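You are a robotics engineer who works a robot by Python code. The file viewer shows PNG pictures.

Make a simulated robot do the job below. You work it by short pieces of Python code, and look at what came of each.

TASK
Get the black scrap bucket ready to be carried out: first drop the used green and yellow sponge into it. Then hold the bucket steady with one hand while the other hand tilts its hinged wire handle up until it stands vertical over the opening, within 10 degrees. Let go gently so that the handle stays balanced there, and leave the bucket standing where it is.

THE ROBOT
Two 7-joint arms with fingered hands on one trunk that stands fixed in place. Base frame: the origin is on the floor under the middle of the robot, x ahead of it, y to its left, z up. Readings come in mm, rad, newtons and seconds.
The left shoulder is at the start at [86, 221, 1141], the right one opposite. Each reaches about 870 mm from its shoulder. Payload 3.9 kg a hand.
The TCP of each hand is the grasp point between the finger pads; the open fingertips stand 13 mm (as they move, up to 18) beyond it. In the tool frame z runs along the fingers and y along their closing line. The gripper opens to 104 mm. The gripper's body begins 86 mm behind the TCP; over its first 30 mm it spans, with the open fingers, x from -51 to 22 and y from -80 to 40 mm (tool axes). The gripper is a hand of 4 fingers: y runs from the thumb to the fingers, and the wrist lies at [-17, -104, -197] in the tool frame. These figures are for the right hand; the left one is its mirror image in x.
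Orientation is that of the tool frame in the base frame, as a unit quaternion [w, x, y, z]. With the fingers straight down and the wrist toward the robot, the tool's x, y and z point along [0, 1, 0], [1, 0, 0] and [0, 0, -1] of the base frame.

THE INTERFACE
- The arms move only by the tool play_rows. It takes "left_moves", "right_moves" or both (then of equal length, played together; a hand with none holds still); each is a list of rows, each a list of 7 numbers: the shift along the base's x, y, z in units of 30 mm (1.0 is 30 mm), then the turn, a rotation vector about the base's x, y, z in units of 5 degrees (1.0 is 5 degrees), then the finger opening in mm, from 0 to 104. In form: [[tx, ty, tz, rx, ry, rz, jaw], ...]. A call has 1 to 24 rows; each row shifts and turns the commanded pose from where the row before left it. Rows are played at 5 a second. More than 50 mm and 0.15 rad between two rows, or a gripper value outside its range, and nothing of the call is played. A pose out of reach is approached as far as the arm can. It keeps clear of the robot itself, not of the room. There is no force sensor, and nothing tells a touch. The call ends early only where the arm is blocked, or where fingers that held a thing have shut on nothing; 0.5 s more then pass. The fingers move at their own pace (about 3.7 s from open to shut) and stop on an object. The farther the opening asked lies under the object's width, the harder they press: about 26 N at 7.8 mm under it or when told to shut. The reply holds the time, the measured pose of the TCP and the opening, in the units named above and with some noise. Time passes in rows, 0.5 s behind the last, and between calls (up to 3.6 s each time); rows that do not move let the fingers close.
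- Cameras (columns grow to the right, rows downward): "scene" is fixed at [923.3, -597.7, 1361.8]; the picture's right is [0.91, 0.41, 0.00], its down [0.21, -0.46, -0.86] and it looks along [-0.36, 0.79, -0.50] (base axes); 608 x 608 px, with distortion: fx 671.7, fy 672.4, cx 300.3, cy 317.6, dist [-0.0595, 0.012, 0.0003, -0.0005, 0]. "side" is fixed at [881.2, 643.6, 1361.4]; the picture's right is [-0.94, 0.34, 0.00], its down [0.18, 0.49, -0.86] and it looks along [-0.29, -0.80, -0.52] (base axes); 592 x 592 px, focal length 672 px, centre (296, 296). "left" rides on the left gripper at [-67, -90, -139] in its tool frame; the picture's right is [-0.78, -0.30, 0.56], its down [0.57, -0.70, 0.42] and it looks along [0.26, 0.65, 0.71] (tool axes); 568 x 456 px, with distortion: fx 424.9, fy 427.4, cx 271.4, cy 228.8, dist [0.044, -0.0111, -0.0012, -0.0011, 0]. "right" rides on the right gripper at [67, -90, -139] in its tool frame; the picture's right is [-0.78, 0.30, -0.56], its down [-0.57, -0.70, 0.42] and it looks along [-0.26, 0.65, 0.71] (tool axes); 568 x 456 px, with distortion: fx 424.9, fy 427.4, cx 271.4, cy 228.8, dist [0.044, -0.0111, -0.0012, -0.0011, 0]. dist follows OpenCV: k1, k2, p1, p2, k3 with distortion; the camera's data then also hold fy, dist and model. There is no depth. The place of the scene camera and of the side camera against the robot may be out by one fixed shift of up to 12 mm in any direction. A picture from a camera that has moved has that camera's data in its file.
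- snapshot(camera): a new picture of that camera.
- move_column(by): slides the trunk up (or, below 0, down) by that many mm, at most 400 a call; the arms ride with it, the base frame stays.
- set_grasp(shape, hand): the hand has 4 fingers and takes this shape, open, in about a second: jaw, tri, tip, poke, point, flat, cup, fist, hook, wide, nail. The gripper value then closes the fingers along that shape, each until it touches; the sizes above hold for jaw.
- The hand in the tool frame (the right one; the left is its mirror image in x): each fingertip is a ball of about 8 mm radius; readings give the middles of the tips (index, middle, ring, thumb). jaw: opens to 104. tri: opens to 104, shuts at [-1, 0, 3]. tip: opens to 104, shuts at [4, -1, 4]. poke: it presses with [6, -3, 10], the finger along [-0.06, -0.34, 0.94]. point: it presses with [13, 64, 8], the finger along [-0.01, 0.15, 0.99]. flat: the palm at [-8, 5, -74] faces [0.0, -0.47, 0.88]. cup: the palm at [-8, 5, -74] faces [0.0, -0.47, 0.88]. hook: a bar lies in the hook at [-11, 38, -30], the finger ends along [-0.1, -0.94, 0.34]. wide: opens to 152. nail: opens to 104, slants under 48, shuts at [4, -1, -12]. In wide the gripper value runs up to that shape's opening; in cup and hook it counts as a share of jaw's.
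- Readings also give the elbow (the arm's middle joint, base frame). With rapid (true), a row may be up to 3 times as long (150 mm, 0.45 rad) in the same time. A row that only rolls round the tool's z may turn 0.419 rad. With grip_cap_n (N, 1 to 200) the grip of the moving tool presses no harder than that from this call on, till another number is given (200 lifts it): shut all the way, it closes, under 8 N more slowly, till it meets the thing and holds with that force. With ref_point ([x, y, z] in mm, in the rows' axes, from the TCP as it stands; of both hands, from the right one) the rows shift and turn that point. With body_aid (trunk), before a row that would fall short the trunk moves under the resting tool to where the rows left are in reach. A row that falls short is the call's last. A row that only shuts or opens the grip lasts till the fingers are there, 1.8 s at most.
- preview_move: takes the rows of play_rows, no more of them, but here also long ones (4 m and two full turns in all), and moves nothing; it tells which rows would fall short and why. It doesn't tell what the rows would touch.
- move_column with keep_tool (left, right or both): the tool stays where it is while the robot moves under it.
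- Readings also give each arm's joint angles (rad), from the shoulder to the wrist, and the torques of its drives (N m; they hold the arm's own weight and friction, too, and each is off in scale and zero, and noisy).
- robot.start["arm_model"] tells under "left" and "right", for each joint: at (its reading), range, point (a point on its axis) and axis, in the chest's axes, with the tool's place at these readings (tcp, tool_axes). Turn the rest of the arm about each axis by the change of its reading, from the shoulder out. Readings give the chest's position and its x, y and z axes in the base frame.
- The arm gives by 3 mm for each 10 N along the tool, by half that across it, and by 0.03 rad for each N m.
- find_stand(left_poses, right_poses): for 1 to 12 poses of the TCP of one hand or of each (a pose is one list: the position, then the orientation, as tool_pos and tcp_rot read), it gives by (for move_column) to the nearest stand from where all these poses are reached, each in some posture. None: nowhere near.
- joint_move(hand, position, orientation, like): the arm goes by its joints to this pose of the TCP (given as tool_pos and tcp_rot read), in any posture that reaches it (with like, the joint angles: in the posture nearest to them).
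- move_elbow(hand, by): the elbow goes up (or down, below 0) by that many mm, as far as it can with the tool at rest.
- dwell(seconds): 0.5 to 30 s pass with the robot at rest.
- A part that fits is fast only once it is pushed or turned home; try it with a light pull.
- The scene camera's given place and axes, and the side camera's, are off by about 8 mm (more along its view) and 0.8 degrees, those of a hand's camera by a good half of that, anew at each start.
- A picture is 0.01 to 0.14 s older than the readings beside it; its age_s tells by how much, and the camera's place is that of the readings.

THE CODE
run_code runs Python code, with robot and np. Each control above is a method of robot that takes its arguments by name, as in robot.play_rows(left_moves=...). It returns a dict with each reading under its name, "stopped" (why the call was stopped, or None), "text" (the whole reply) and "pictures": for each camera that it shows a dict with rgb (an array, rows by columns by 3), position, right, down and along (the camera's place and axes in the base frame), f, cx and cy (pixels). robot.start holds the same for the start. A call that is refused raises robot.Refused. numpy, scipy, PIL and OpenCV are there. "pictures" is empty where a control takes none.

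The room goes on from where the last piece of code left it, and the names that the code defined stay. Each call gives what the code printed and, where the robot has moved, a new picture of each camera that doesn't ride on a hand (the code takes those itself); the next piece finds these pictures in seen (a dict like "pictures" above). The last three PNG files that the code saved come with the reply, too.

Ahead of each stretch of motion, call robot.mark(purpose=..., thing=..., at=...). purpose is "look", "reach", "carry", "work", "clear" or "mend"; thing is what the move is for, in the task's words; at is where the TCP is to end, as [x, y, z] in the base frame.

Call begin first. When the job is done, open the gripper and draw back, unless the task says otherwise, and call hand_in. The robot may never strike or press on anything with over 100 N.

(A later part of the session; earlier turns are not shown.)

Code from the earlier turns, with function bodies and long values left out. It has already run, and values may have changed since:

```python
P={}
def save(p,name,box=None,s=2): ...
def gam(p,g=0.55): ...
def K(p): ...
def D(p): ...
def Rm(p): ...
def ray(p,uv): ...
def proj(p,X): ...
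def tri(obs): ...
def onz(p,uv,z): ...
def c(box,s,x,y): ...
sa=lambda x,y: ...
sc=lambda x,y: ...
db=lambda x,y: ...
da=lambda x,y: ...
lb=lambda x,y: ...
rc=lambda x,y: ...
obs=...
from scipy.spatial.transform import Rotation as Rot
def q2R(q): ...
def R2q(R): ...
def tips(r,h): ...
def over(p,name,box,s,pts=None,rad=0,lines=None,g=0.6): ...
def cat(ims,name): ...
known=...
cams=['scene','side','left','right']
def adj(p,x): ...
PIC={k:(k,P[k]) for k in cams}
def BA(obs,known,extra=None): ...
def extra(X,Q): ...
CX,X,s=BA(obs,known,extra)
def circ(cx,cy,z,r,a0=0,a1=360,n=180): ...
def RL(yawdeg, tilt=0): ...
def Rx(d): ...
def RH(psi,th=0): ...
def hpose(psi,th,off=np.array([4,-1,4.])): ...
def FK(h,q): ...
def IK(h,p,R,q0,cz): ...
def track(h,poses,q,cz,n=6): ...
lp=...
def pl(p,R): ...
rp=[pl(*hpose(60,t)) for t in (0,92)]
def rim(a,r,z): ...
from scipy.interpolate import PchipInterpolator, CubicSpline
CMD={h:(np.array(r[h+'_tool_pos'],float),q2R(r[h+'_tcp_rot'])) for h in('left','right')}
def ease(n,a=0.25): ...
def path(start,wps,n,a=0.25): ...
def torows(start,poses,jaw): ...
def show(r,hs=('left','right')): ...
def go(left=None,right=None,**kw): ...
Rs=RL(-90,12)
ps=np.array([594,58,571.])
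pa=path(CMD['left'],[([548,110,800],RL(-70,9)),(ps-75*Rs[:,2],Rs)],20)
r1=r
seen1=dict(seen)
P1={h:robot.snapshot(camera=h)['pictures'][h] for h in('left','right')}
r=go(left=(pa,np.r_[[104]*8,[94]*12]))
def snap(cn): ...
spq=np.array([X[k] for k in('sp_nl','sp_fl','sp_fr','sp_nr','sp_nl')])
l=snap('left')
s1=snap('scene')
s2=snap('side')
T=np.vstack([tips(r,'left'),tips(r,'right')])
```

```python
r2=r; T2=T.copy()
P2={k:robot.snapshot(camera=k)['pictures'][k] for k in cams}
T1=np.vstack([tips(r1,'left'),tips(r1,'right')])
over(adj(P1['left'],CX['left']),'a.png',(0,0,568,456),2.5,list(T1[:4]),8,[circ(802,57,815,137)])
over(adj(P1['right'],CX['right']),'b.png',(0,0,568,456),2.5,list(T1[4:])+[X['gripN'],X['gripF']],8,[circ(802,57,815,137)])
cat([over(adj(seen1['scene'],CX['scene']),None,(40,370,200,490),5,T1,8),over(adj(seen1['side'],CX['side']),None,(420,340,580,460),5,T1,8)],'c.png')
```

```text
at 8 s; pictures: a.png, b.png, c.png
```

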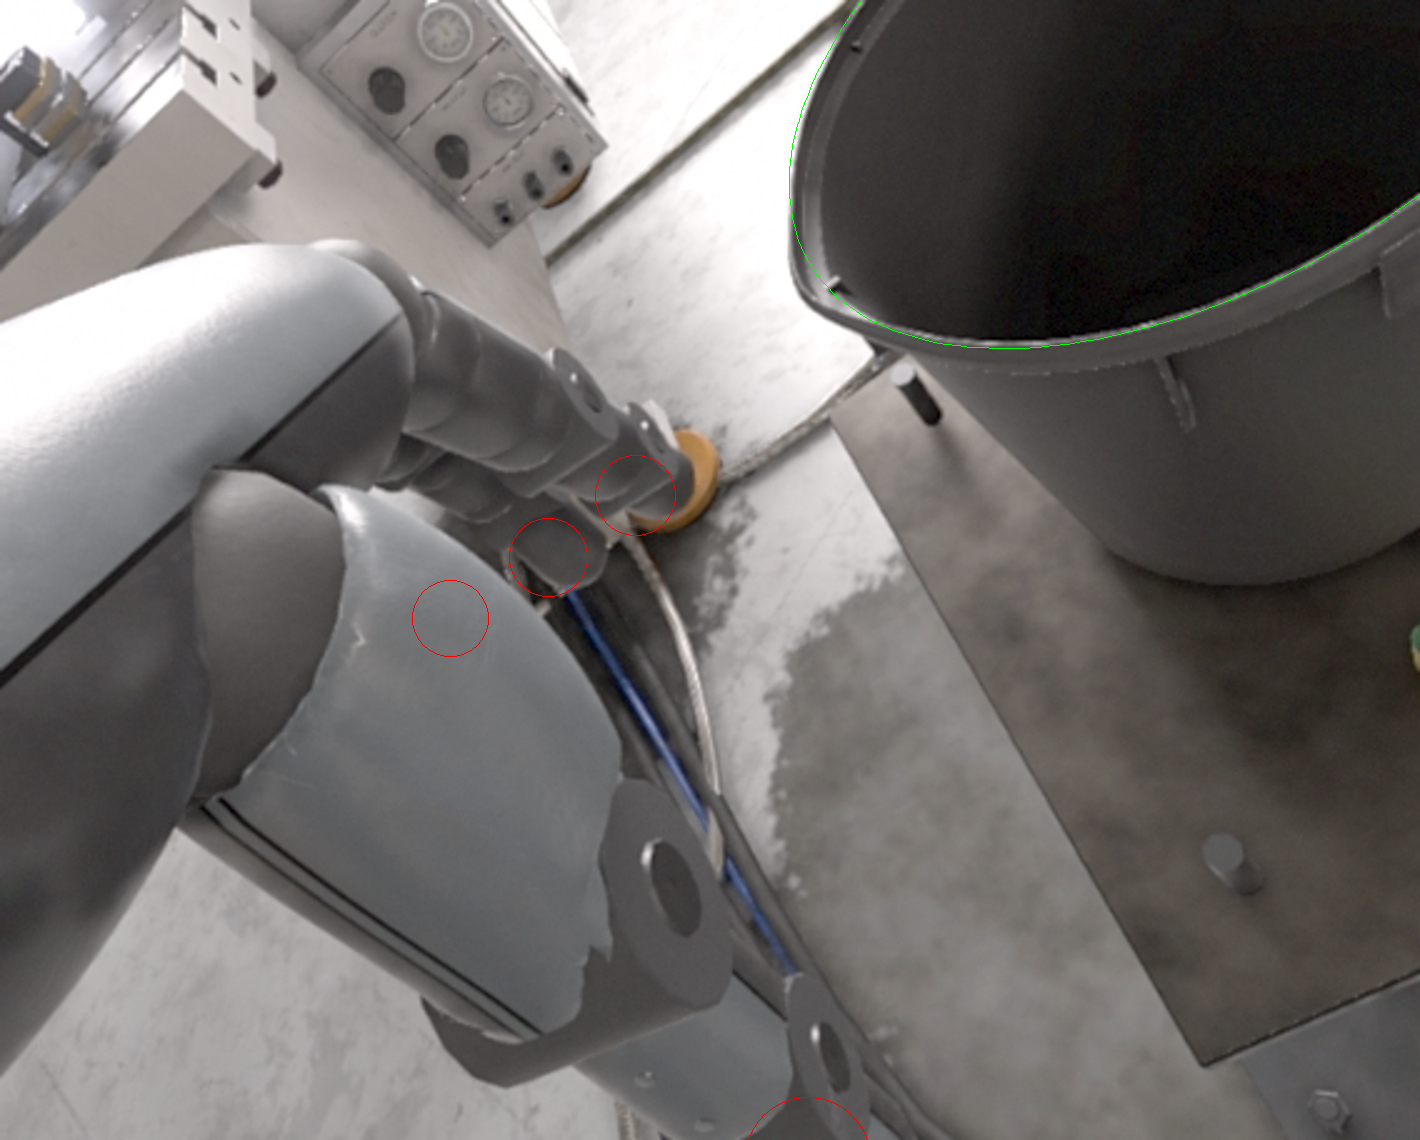

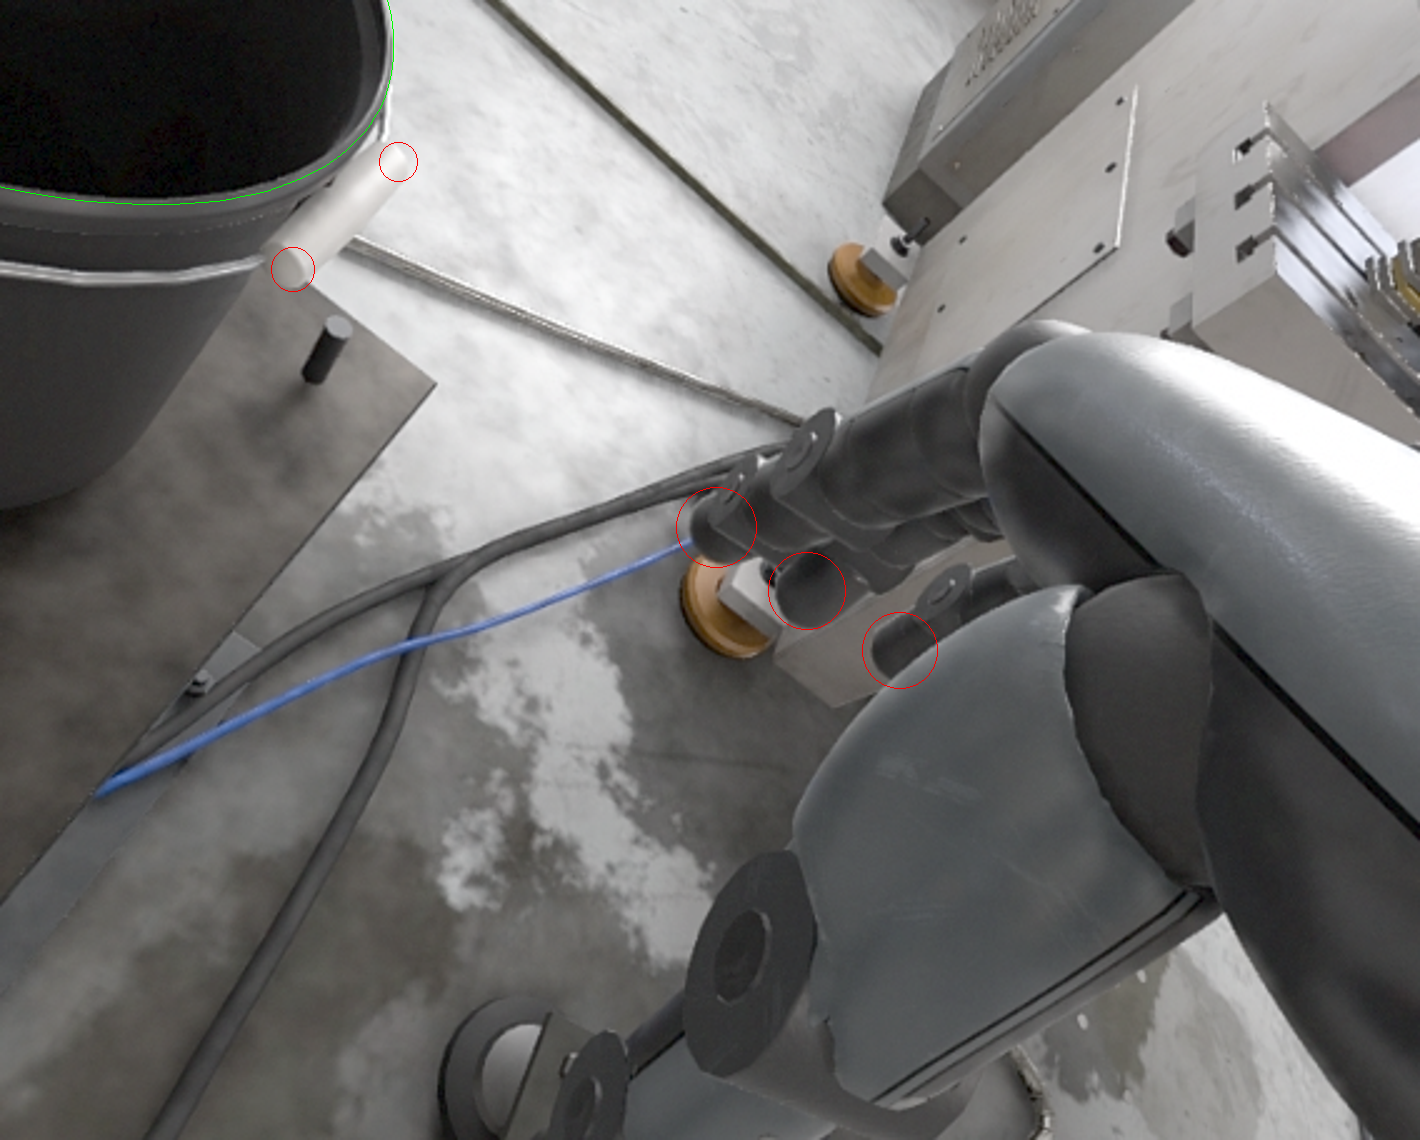

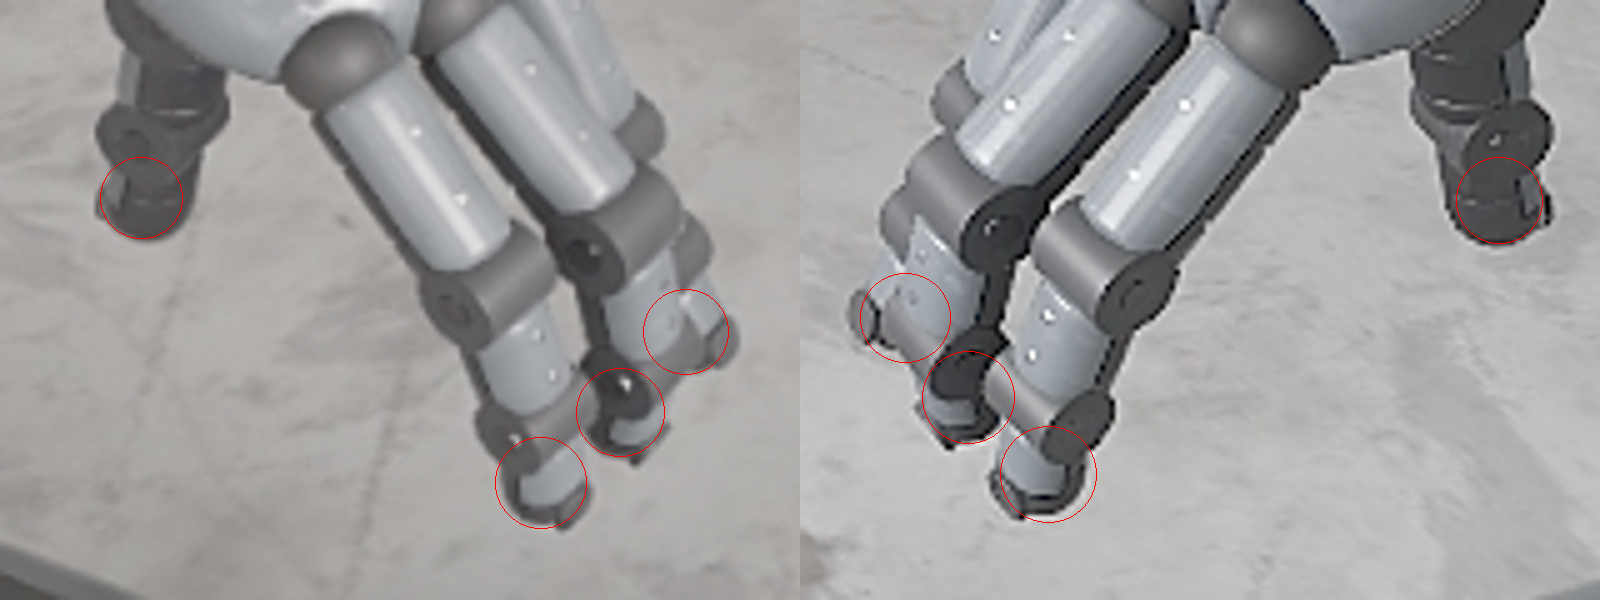

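```python
PIC.update({'l1':('left',P1['left']),'r1':('right',P1['right']),'l2':('left',P2['left'])})
f25=lambda x,y:c((0,0),2.5,x,y); f2=lambda x,y:c((0,0),2,x,y)
obs['tNL'].append(('l1',f25(1201,1066))); obs['tFL'].append(('l1',f25(830,418))); obs['tFR'].append(('r1',f25(437,383)))
obs['tNR']=[('side',da(432,146)),('l2',f2(654,184))]
obs['pin1b'].append(('l2',f2(597,384)))
obs['pin2']=[('left',lb(478,1064)),('l1',f25(1223,853))]
obs['pin3']=[('right',rc(299,589)),('r1',f25(338,328))]
obs['spoutrib'].append(('l1',f25(831,285))); obs['rib30'].append(('l1',f25(856,45)))
obs['gripN'].append(('r1',f25(288,267))); obs['gripF'].append(('r1',f25(394,161)))
obs['sp_nl'].append(('l2',f2(890,735))); obs['sp_nr'].append(('l2',f2(742,504)))
known+=[('l1',T1[0],f25(657,480)),('l1',T1[1],f25(567,550)),('l2',T2[0],f2(532,401)),('l2',T2[1],f2(457,450)),
('r1',T1[4],f25(728,525)),('r1',T1[5],f25(813,589)),('r1',T1[6],f25(906,645)),
('scene',T1[7],c((40,370),5,150,197)),('scene',T1[6],c((40,370),5,544,481)),
('side',T1[3],c((420,340),5,696,203)),('side',T1[2],c((420,340),5,242,470)),
('scene',T2[3],c((180,330),3.5,381,452)),('side',T2[1],c((260,330),3.5,292,481)),('side',T2[0],c((260,330),3.5,340,476))]
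CX,X,s=BA(obs,known,extra)
print(s.cost)
for k in CX: print(k,CX[k].round(2))
for k in X: print(k,X[k].round(1))
Q={k:adj(P[k],CX[k]) for k in cams}
print(tri([(Q['scene'],sa(1016,497)),(Q['side'],db(72,558))]))
```

```text
42.99838289061633
scene [ -0.39   4.24 -14.64  -0.03   0.14  -0.05]
side [-7.98  5.76  3.31 -0.06  0.05 -0.03]
left [-4.41  5.32  4.95  0.18 -0.35 -0.29]
right [-1.2  -1.07  0.17 -0.07  0.26 -0.34]
tNL [544.2 266.7 547.1]
tFL [990.8 249.5 547.1]
tFR [ 978.6 -146.4  547.1]
sp_nl [552.9  92.9 579.9]
sp_fl [646.7  92.3 580. ]
sp_fr [646.8  27.8 579.6]
sp_nr [553.7  27.2 580.5]
pin1 [589.9 -74.9 598.1]
pin1b [590.  -76.6 547.1]
gripN [759.1 -87.6 788.6]
gripF [842.8 -86.7 788.2]
spoutrib [801.  194.5 805.1]
rib30 [918.2 125.7 804.7]
rib-30 [918.9  -8.  803.9]
rib-90 [801.5 -74.4 804.8]
tNR [ 528.6 -133.   546.8]
pin2 [602.1 205.8 592.3]
pin3 [924.5 -85.  594.1]
(array([947.2,  60.6, 795.3]), [0.7, 0.7])
at 8 s; pictures: none, as the robot has not moved
```

```python
ps=np.array([595,61,571.])
robot.mark(purpose='reach',thing='green and yellow sponge',at=[595,61,571])
pa=path(CMD['left'],[(ps,Rs)],7)
r=go(left=(pa+[pa[-1]]*2,[94,90,86,86,86,86,86,50,50]),grip_cap_n=10)
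l=snap('left');s1=snap('scene');s2=snap('side')
over(l,'a.png',(0,0,568,456),2)
cat([over(s1,None,(180,330,400,608),3.5),over(s2,None,(260,330,480,592),3.5)],'b.png')
```

```text
max step 14.2 mm 0.0 rad
t 11.1 stopped None chest [0.2, -2.0, 934.6]
left [593.3, 58.7, 571.1] err [-1.7 -2.3  0.1] [-0.   0.1  0.3] w 44.9 
  tips [[-8.2, 28.8, 2.8], [10.5, 28.1, 3.5], [32.1, 26.4, 1.0], [0.0, -32.2, 2.9]] 
  q [0.648, 0.611, -0.702, 1.627, 1.225, -1.129, -0.899] tau [16.45, 3.77, 6.83, 5.8, -0.4, 0.55, -0.01] elbow [269.7, 350.6, 755.8]
right [562.1, -228.5, 957.5] err [1.1 0.1 0.1] [0. 0. 0.] w 103.7 
  tips [[12.8, 59.2, 3.3], [-11.1, 60.8, 3.4], [-35.0, 60.7, 0.6], [-1.0, -59.8, 0.9]] 
  q [1.031, 1.155, -0.354, 2.056, 1.199, -1.796, 0.878] tau [14.3, 6.23, 7.09, -0.59, -1.17, 0.54, 0.01] elbow [272.2, -445.8, 932.1]
at 11 s; pictures: scene, side, a.png, b.png
```

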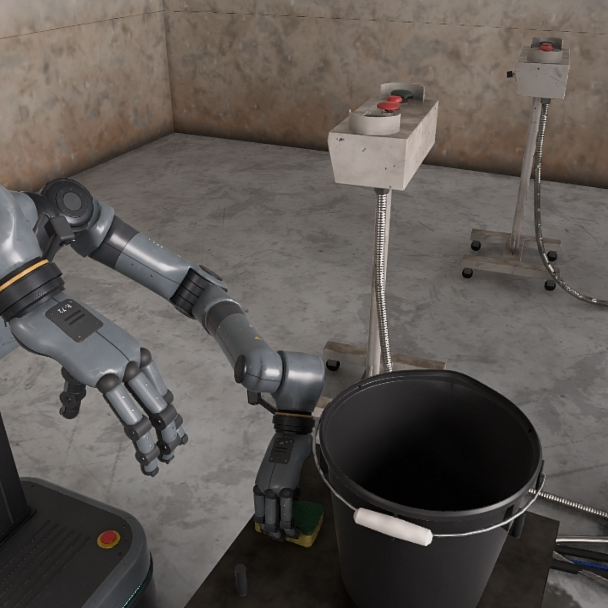

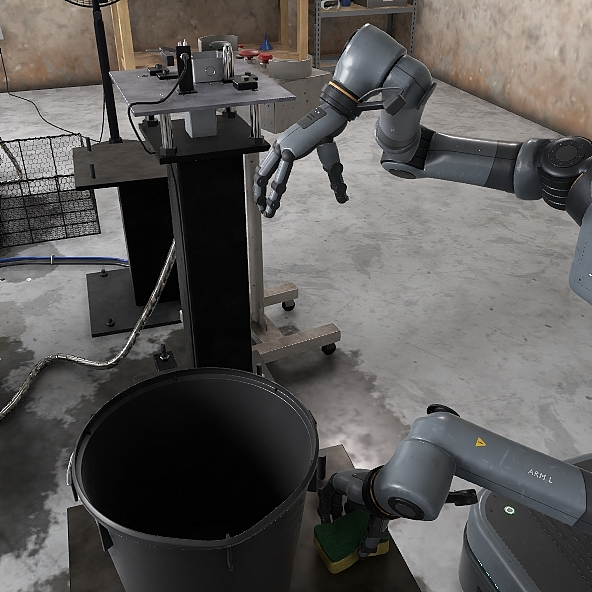

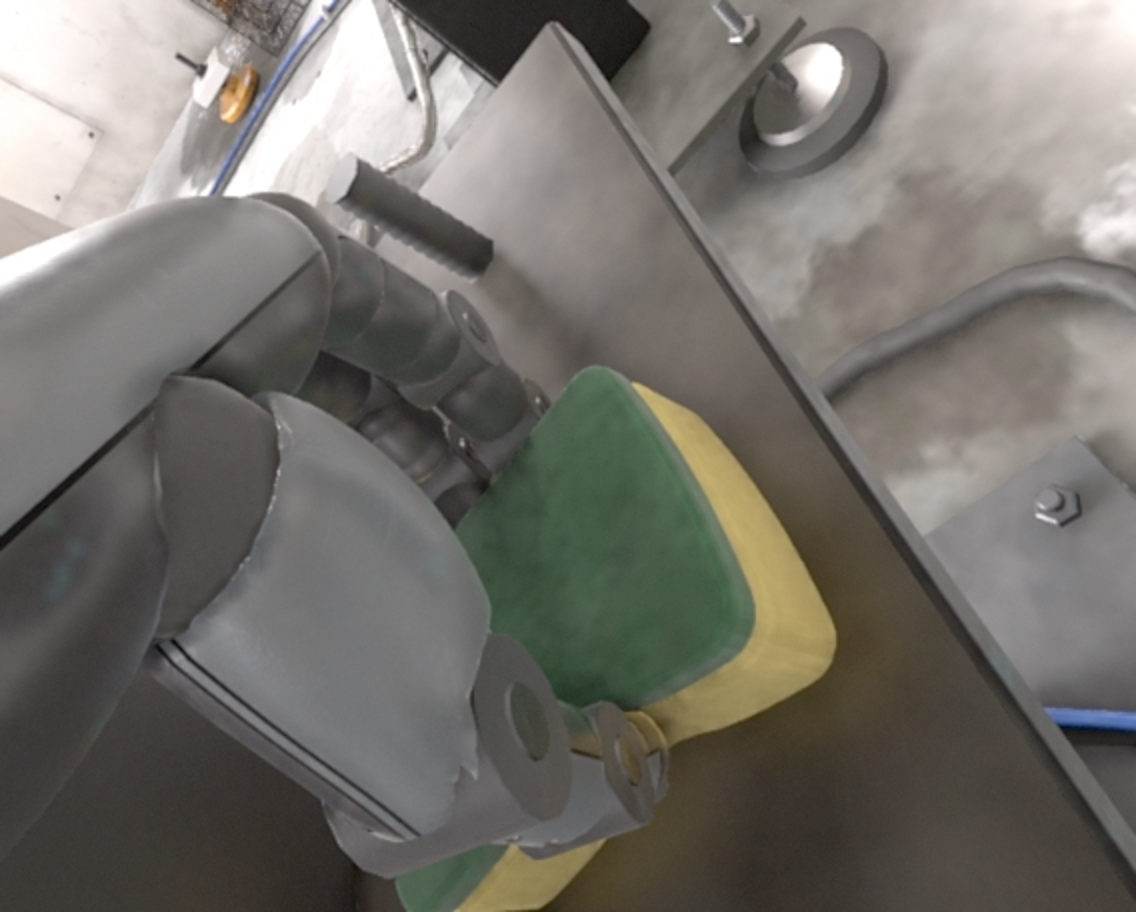

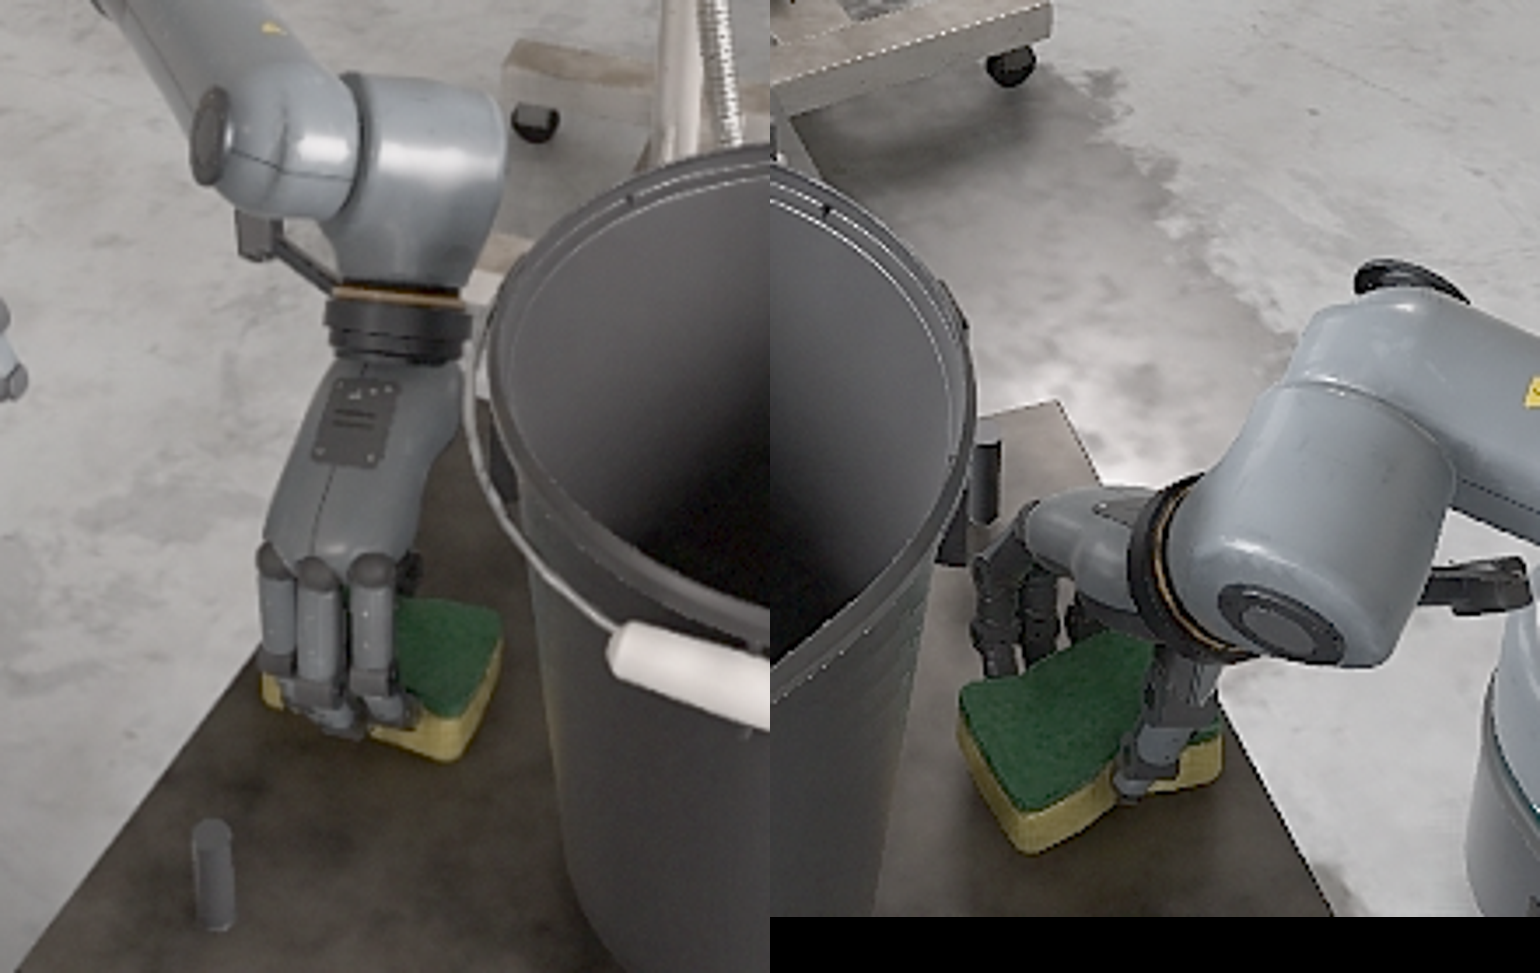

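```python
BC=np.array([801.3,59.8]); 
def rim(a,r,z): return np.array([BC[0]+r*np.cos(np.radians(a)),BC[1]+r*np.sin(np.radians(a)),z])
RIM=np.vstack([circ(*BC,814,138),circ(*BC,793,147,170,370)])
import itertools
spl=(np.array([[x,y,z] for x in np.linspace(553,647,6) for y in (28,60,93) for z in (547,581)])-np.array(r['left_tool_pos']))@Rs
Rd=RL(-62,28); pd=np.array([790,64,808.])
pa=path(CMD['left'],[([574,64,700],RL(-90,12)),([572,68,825],RL(-85,14)),([615,72,878],RL(-78,18)),([710,70,880],RL(-68,24)),(pd,Rd)],24,0.2)
def mind(A,B): return np.linalg.norm(A[:,None]-B[None],axis=2).min().round()
for p,R in pa: print(p.round(),'sponge',mind(p+spl@R.T,RIM),'cam',mind(p+np.array([[-67,-90,-139]])@R.T,RIM),'wrist',mind(p+np.array([[17,-104,-197]])@R.T,RIM))
print(robot.preview_move(left_moves=torows(CMD['left'],pa,50))['text'])
```

```text
[594.  61. 574.] sponge 209.0 cam 195.0 wrist 120.0
[592.  61. 583.] sponge 200.0 cam 193.0 wrist 120.0
[589.  62. 598.] sponge 186.0 cam 190.0 wrist 122.0
[585.  62. 617.] sponge 166.0 cam 187.0 wrist 125.0
[580.  63. 643.] sponge 142.0 cam 186.0 wrist 132.0
[576.  63. 670.] sponge 116.0 cam 188.0 wrist 143.0
[574.  64. 697.] sponge 91.0 cam 191.0 wrist 157.0
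[573.  65. 724.] sponge 65.0 cam 198.0 wrist 174.0
[573.  65. 753.] sponge 41.0 cam 209.0 wrist 194.0
[572.  66. 781.] sponge 29.0 cam 221.0 wrist 217.0
[572.  67. 807.] sponge 28.0 cam 235.0 wrist 240.0
[573.  68. 832.] sponge 31.0 cam 249.0 wrist 262.0
[588.  70. 859.] sponge 31.0 cam 256.0 wrist 280.0
[610.  72. 877.] sponge 44.0 cam 253.0 wrist 287.0
[634.  72. 879.] sponge 44.0 cam 238.0 wrist 280.0
[662.  71. 880.] sponge 40.0 cam 219.0 wrist 269.0
[692.  71. 880.] sponge 34.0 cam 199.0 wrist 258.0
[717.  70. 879.] sponge 30.0 cam 183.0 wrist 249.0
[739.  69. 870.] sponge 36.0 cam 162.0 wrist 232.0
[758.  67. 853.] sponge 51.0 cam 135.0 wrist 209.0
[772.  66. 835.] sponge 57.0 cam 112.0 wrist 187.0
[782.  65. 821.] sponge 65.0 cam 94.0 wrist 170.0
[788.  64. 812.] sponge 71.0 cam 82.0 wrist 159.0
[790.  64. 808.] sponge 74.0 cam 78.0 wrist 155.0
max step 30.9 mm 0.064 rad
every row is in reach
left fingertips at the last pose, as now bent (base frame): [[795.0, 34.0, 808.0], [812.0, 43.0, 815.0], [825.0, 56.0, 826.0], [777.0, 92.0, 798.0]]
at 11 s; pictures: scene, side
```

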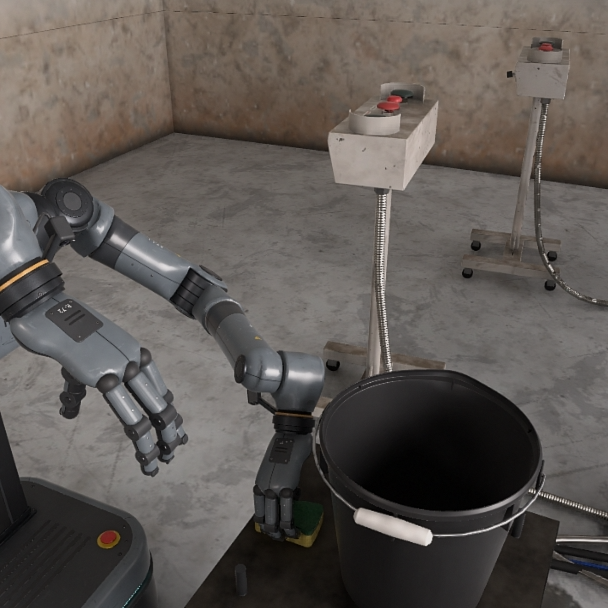

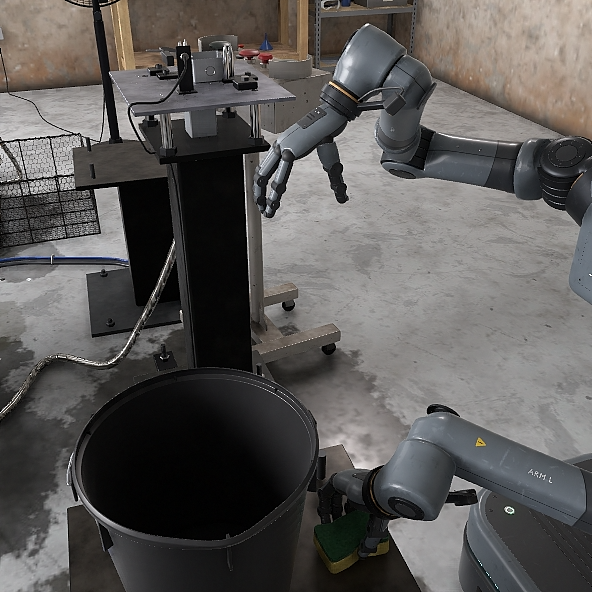

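```python
robot.mark(purpose='carry',thing='green and yellow sponge',at=[790,64,808])
r=go(left=(pa,50))
l=snap('left')
over(l,'a.png',(0,0,568,456),2,lines=[circ(*BC,814,137)])
```

```text
max step 30.9 mm 0.064 rad
t 16.4 stopped None chest [0.3, -2.0, 934.6]
left [789.7, 64.5, 807.5] err [-0.3  0.5 -0.5] [0.1 0.2 0. ] w 48.6 
  tips [[-10.1, 30.3, 4.4], [10.5, 28.1, 3.5], [31.6, 24.8, 0.9], [0.6, -36.7, 3.5]] 
  q [1.124, 0.511, -0.585, 1.22, 1.058, -0.986, -0.585] tau [22.2, 4.91, 6.06, 4.59, -0.74, 0.87, 0.02] elbow [357.2, 291.2, 861.4]
right [562.2, -228.5, 957.4] err [1.2 0.1 0. ] [0. 0. 0.] w 103.7 
  tips [[12.8, 59.2, 3.3], [-11.1, 60.8, 3.4], [-35.0, 60.7, 0.6], [-1.0, -59.8, 0.9]] 
  q [1.031, 1.155, -0.354, 2.056, 1.199, -1.796, 0.878] tau [14.13, 6.12, 7.07, -0.66, -1.13, 0.54, 0.03] elbow [272.2, -445.8, 932.1]
at 16 s; pictures: scene, side, a.png
```

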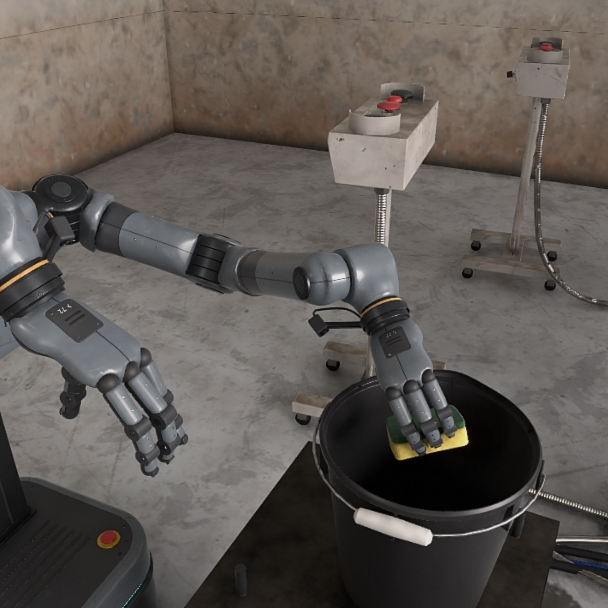

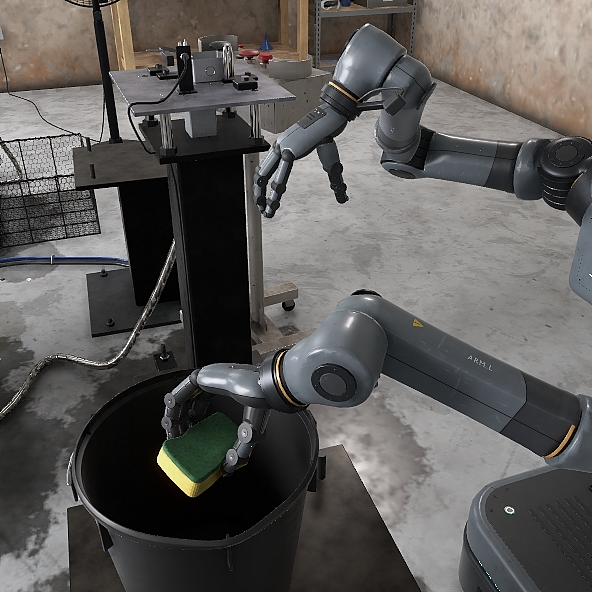

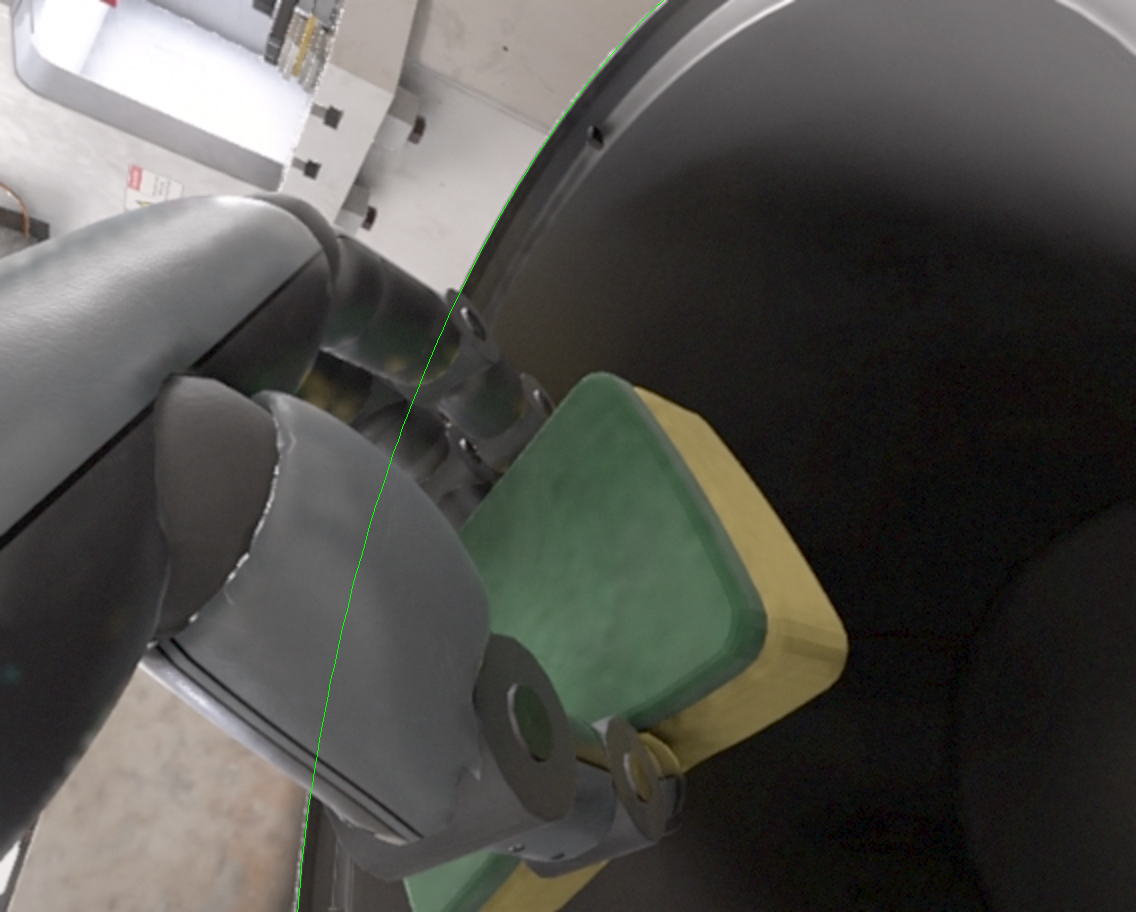

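```python
P3=robot.snapshot(camera='left')['pictures']['left']
robot.mark(purpose='clear',thing='green and yellow sponge',at=[790,64,808])
r=go(left=([CMD['left']],84))
l=snap('left')
over(l,'a.png',(0,0,568,456),2,lines=[circ(*BC,814,137)])
```

```text
max step 0.0 mm 0.0 rad
t 17.5 stopped None chest [0.3, -2.0, 934.6]
left [789.9, 64.6, 807.4] err [-0.1  0.6 -0.6] [0.1 0.2 0. ] w 85.4 
  tips [[-11.8, 50.7, 3.0], [12.0, 50.1, 4.3], [34.1, 49.6, 0.2], [0.6, -51.3, 3.5]] 
  q [1.124, 0.51, -0.585, 1.218, 1.056, -0.986, -0.585] tau [21.83, 5.4, 6.43, 5.06, -0.67, 0.88, 0.04] elbow [357.2, 291.2, 861.4]
right [562.2, -228.5, 957.4] err [1.2 0.1 0. ] [0. 0. 0.] w 103.7 
  tips [[12.8, 59.2, 3.3], [-11.1, 60.8, 3.4], [-35.0, 60.7, 0.6], [-1.0, -59.8, 0.9]] 
  q [1.031, 1.155, -0.354, 2.056, 1.199, -1.796, 0.878] tau [14.28, 6.24, 7.19, -0.47, -1.16, 0.55, 0.02] elbow [272.2, -445.8, 932.1]
at 18 s; pictures: scene, side, a.png
```

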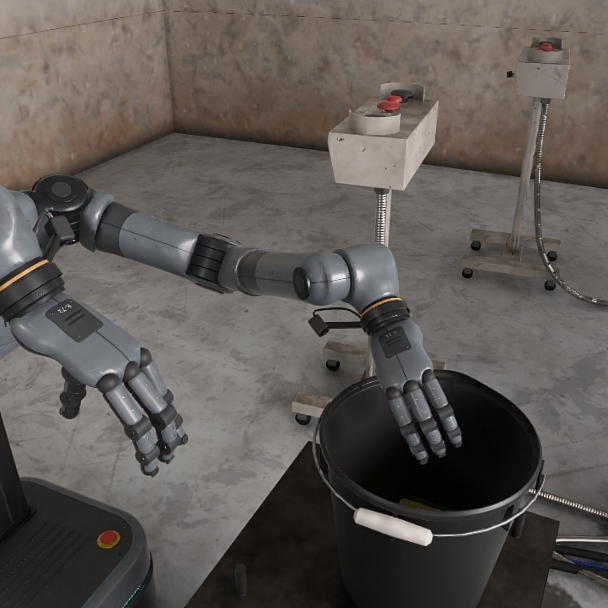

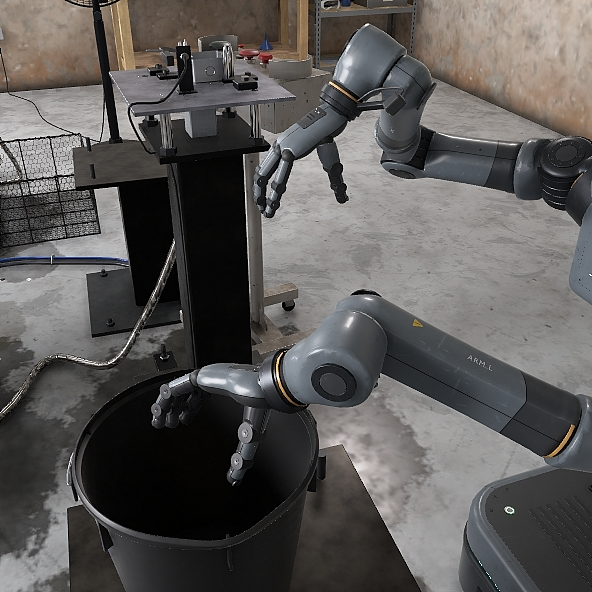

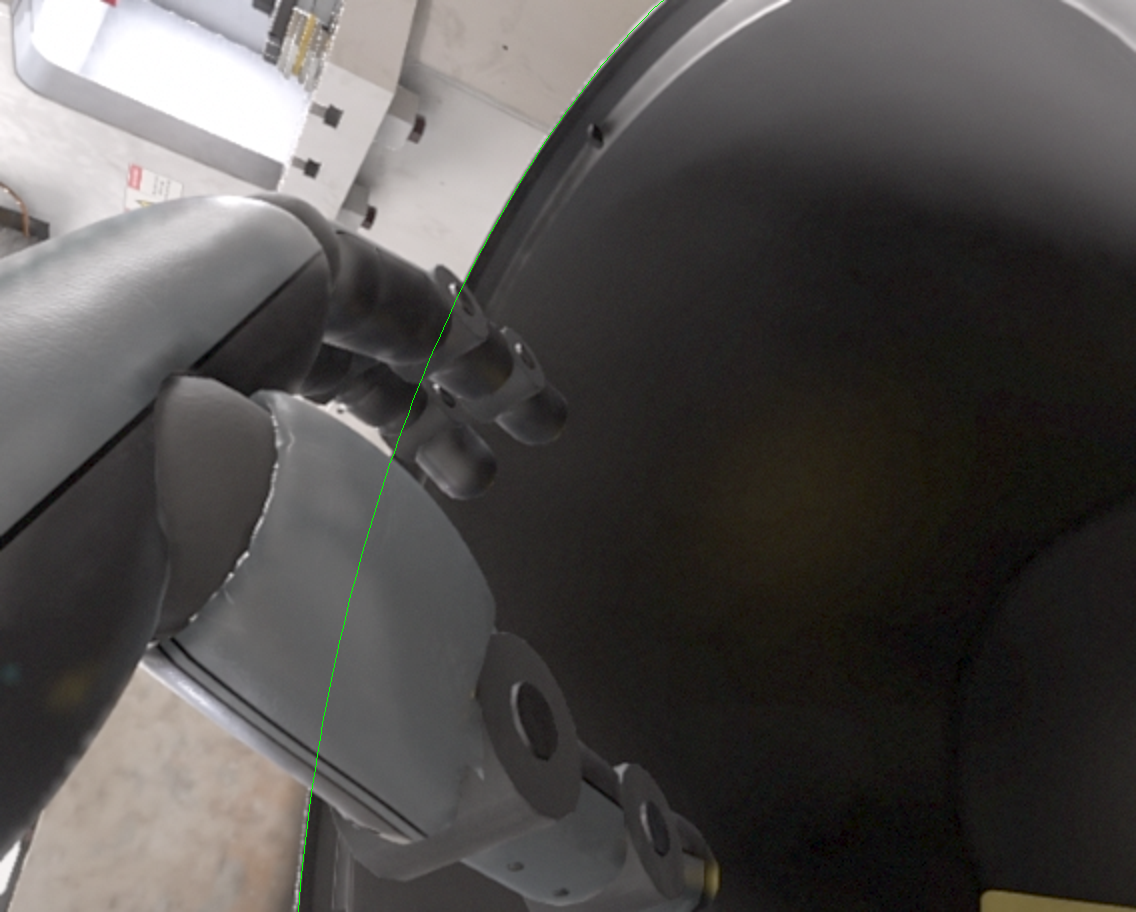

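```python
s1=snap('scene');s2=snap('side')
cat([over(s1,None,(290,350,570,608),3,lines=[circ(*BC,814,137)]),over(s2,None,(50,345,350,592),3,lines=[circ(*BC,814,137)])],'a.png')
PIV=np.array([801.3,59.8,795.3]); GR=np.array([776,-87.4,788.5])
Rr=RL(-52,0)@Rot.from_rotvec([-np.radians(10),0,0]).as_matrix(); print(Rr.round(2))
pr=rim(132,128.5,794)
paL=path(CMD['left'],[([762,100,846],RL(-58,18)),(pr-52*Rr[:,2],Rr),(pr,Rr)],20)
PSI=58
pg,Rg=hpose(PSI,0)
paR=path(CMD['right'],[(pg-45*Rg[:,2],Rg)],20)
for (p,R),(p2,R2) in zip(paL,paR): print(p.round(),'thumb',(p+R@[0,-33,3]).round(),mind((p+R@[0,-33,3])[None],RIM),'fing',mind(p+np.array([[-10,32,3],[33,32,0]])@R.T,RIM),'| R',p2.round())
full=paR+[hpose(PSI,t) for t in (0,30,60,93)]
print(robot.preview_move(left_moves=torows(CMD['left'],paL+[paL[-1]]*4,50),right_moves=torows(CMD['right'],full,50))['text'])
```

```text
[[ 0.79  0.61  0.11]
 [ 0.62 -0.78 -0.14]
 [ 0.    0.17 -0.98]]
[789.  65. 809.] thumb [777.  94. 800.] 97.0 fing 110.0 | R [ 562. -228.  956.]
[788.  67. 813.] thumb [775.  96. 804.] 94.0 fing 112.0 | R [ 566. -225.  952.]
[785.  71. 819.] thumb [772. 100. 810.] 89.0 fing 114.0 | R [ 572. -222.  947.]
[781.  76. 827.] thumb [767. 105. 818.] 82.0 fing 118.0 | R [ 580. -216.  939.]
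[776.  83. 836.] thumb [761. 111. 827.] 74.0 fing 120.0 | R [ 591. -210.  929.]
[769.  91. 843.] thumb [754. 119. 834.] 66.0 fing 118.0 | R [ 602. -202.  918.]
[763.  99. 846.] thumb [747. 127. 838.] 57.0 fing 112.0 | R [ 614. -195.  907.]
[755. 109. 846.] thumb [738. 137. 838.] 45.0 fing 102.0 | R [ 626. -187.  896.]
[744. 121. 846.] thumb [727. 149. 838.] 33.0 fing 89.0 | R [ 637. -180.  885.]
[733. 134. 846.] thumb [715. 161. 838.] 24.0 fing 74.0 | R [ 649. -173.  873.]
[723. 147. 846.] thumb [705. 172. 837.] 26.0 fing 61.0 | R [ 660. -165.  862.]
[715. 156. 846.] thumb [696. 182. 837.] 33.0 fing 52.0 | R [ 672. -158.  851.]
[710. 162. 845.] thumb [691. 187. 837.] 38.0 fing 47.0 | R [ 684. -151.  840.]
[710. 162. 844.] thumb [690. 188. 835.] 38.0 fing 45.0 | R [ 695. -143.  829.]
[710. 162. 835.] thumb [690. 187. 827.] 33.0 fing 40.0 | R [ 707. -136.  818.]
[711. 161. 823.] thumb [691. 186. 814.] 30.0 fing 35.0 | R [ 717. -129.  808.]
[712. 159. 811.] thumb [693. 184. 802.] 30.0 fing 34.0 | R [ 725. -124.  800.]
[714. 157. 802.] thumb [694. 183. 793.] 33.0 fing 36.0 | R [ 731. -120.  794.]
[715. 156. 796.] thumb [695. 181. 788.] 35.0 fing 40.0 | R [ 735. -118.  791.]
[715. 155. 794.] thumb [696. 180. 785.] 36.0 fing 41.0 | R [ 737. -117.  790.]
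max step 17.0 mm 0.058 rad
max step 86.8 mm 0.576 rad
every row is in reach
left fingertips at the last pose, as now bent (base frame): [[736.0, 109.0, 799.0], [754.0, 123.0, 799.0], [771.0, 137.0, 803.0], [684.0, 194.0, 782.0]]
right fingertips at the last pose, as now bent (base frame): [[772.0, 122.0, 933.0], [785.0, 124.0, 952.0], [794.0, 125.0, 974.0], [776.0, 3.0, 950.0]]
at 18 s; pictures: scene, side, a.png
```

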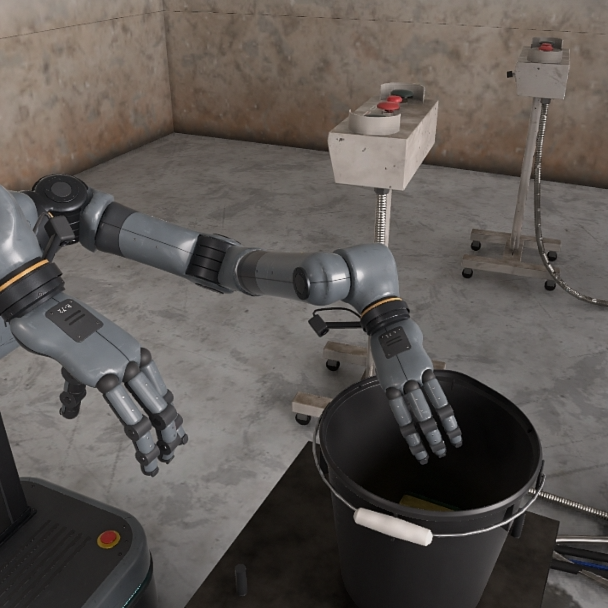

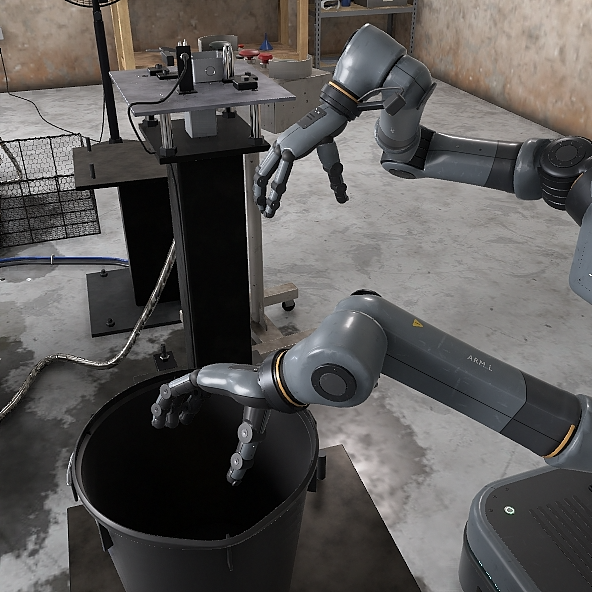

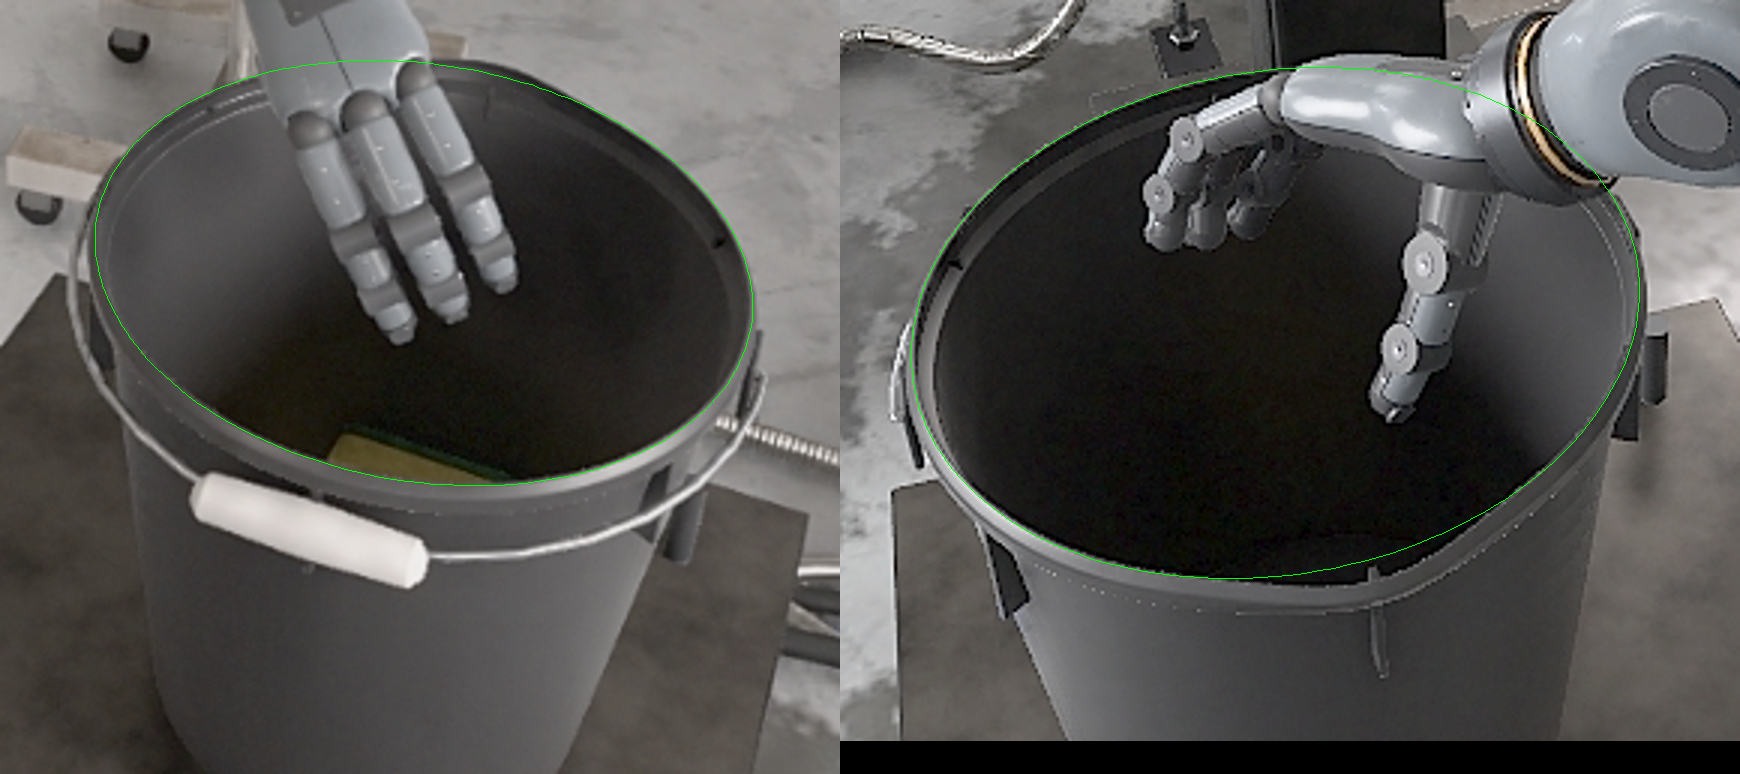

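```python
robot.mark(purpose='reach',thing='wire handle',at=[float(v) for v in pg.round()])
r=robot.set_grasp(shape='tip',hand='right'); show(r,('right',))
robot.mark(purpose='reach',thing='black scrap bucket',at=[float(v) for v in pr.round()])
r=go(left=(paL,np.r_[[84]*2,[50]*14,[40]*4]),right=(paR,np.r_[[104]*2,[46]*18]))
def views():
    global l,rr,s1,s2,T
    l=snap('left');rr=snap('right');s1=snap('scene');s2=snap('side')
    T=np.vstack([tips(r,'left'),tips(r,'right')])
views()
over(l,'a.png',(0,0,568,456),2,T[:4],8,lines=[circ(*BC,814,137)])
over(rr,'b.png',(0,0,568,456),2.5,T[4:],8,lines=[circ(*BC,814,137),np.array([X['gripN'],X['gripF']])])
cat([over(s1,None,(220,300,470,608),3.5,T,8),over(s2,None,(170,300,420,592),3.5,T,8)],'c.png')
```

```text
t 19.0 stopped None chest [0.3, -2.0, 934.6]
right [562.1, -228.5, 957.5] err [1.1 0.1 0.1] [0. 0. 0.] w 98.2 
  tips [[11.8, 57.9, 2.5], [-11.1, -3.5, -43.3], [-30.7, -6.5, -47.8], [-1.0, -59.8, 0.9]] 
  q [1.031, 1.155, -0.354, 2.056, 1.199, -1.796, 0.878] tau [14.3, 6.25, 7.04, -0.59, -1.14, 0.51, -0.01] elbow [272.2, -445.8, 932.1]
max step 17.0 mm 0.058 rad
max step 17.7 mm 0.109 rad
t 23.4 stopped None chest [0.3, -1.8, 934.2]
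left [713.9, 154.4, 793.8] err [-1.4 -0.9 -0.2] [-0.2 -0.  -0.2] w 40.0 
  tips [[-8.5, 28.0, 3.8], [11.1, 27.6, 3.7], [32.3, 28.0, -0.3], [-0.4, -29.2, 2.8]] 
  q [0.955, 0.682, -0.377, 1.391, 1.286, -1.292, -0.374] tau [19.96, 6.26, 6.23, 5.13, -0.38, 0.81, -0.02] elbow [324.8, 354.9, 843.7]
right [737.6, -115.5, 788.8] err [ 1.   1.3 -0.7] [-0.  -0.1 -0.1] w 42.8 
  tips [[8.4, 30.4, 4.4], [-10.7, -3.2, -44.8], [-29.6, -7.2, -53.6], [0.4, -31.6, 3.7]] 
  q [0.464, 0.159, -0.183, 1.155, -0.148, 0.716, 0.504] tau [16.18, 1.5, 1.62, 7.72, -0.53, 0.63, 0.03] elbow [234.2, -249.3, 690.6]
at 23 s; pictures: scene, side, a.png, b.png, c.png
```

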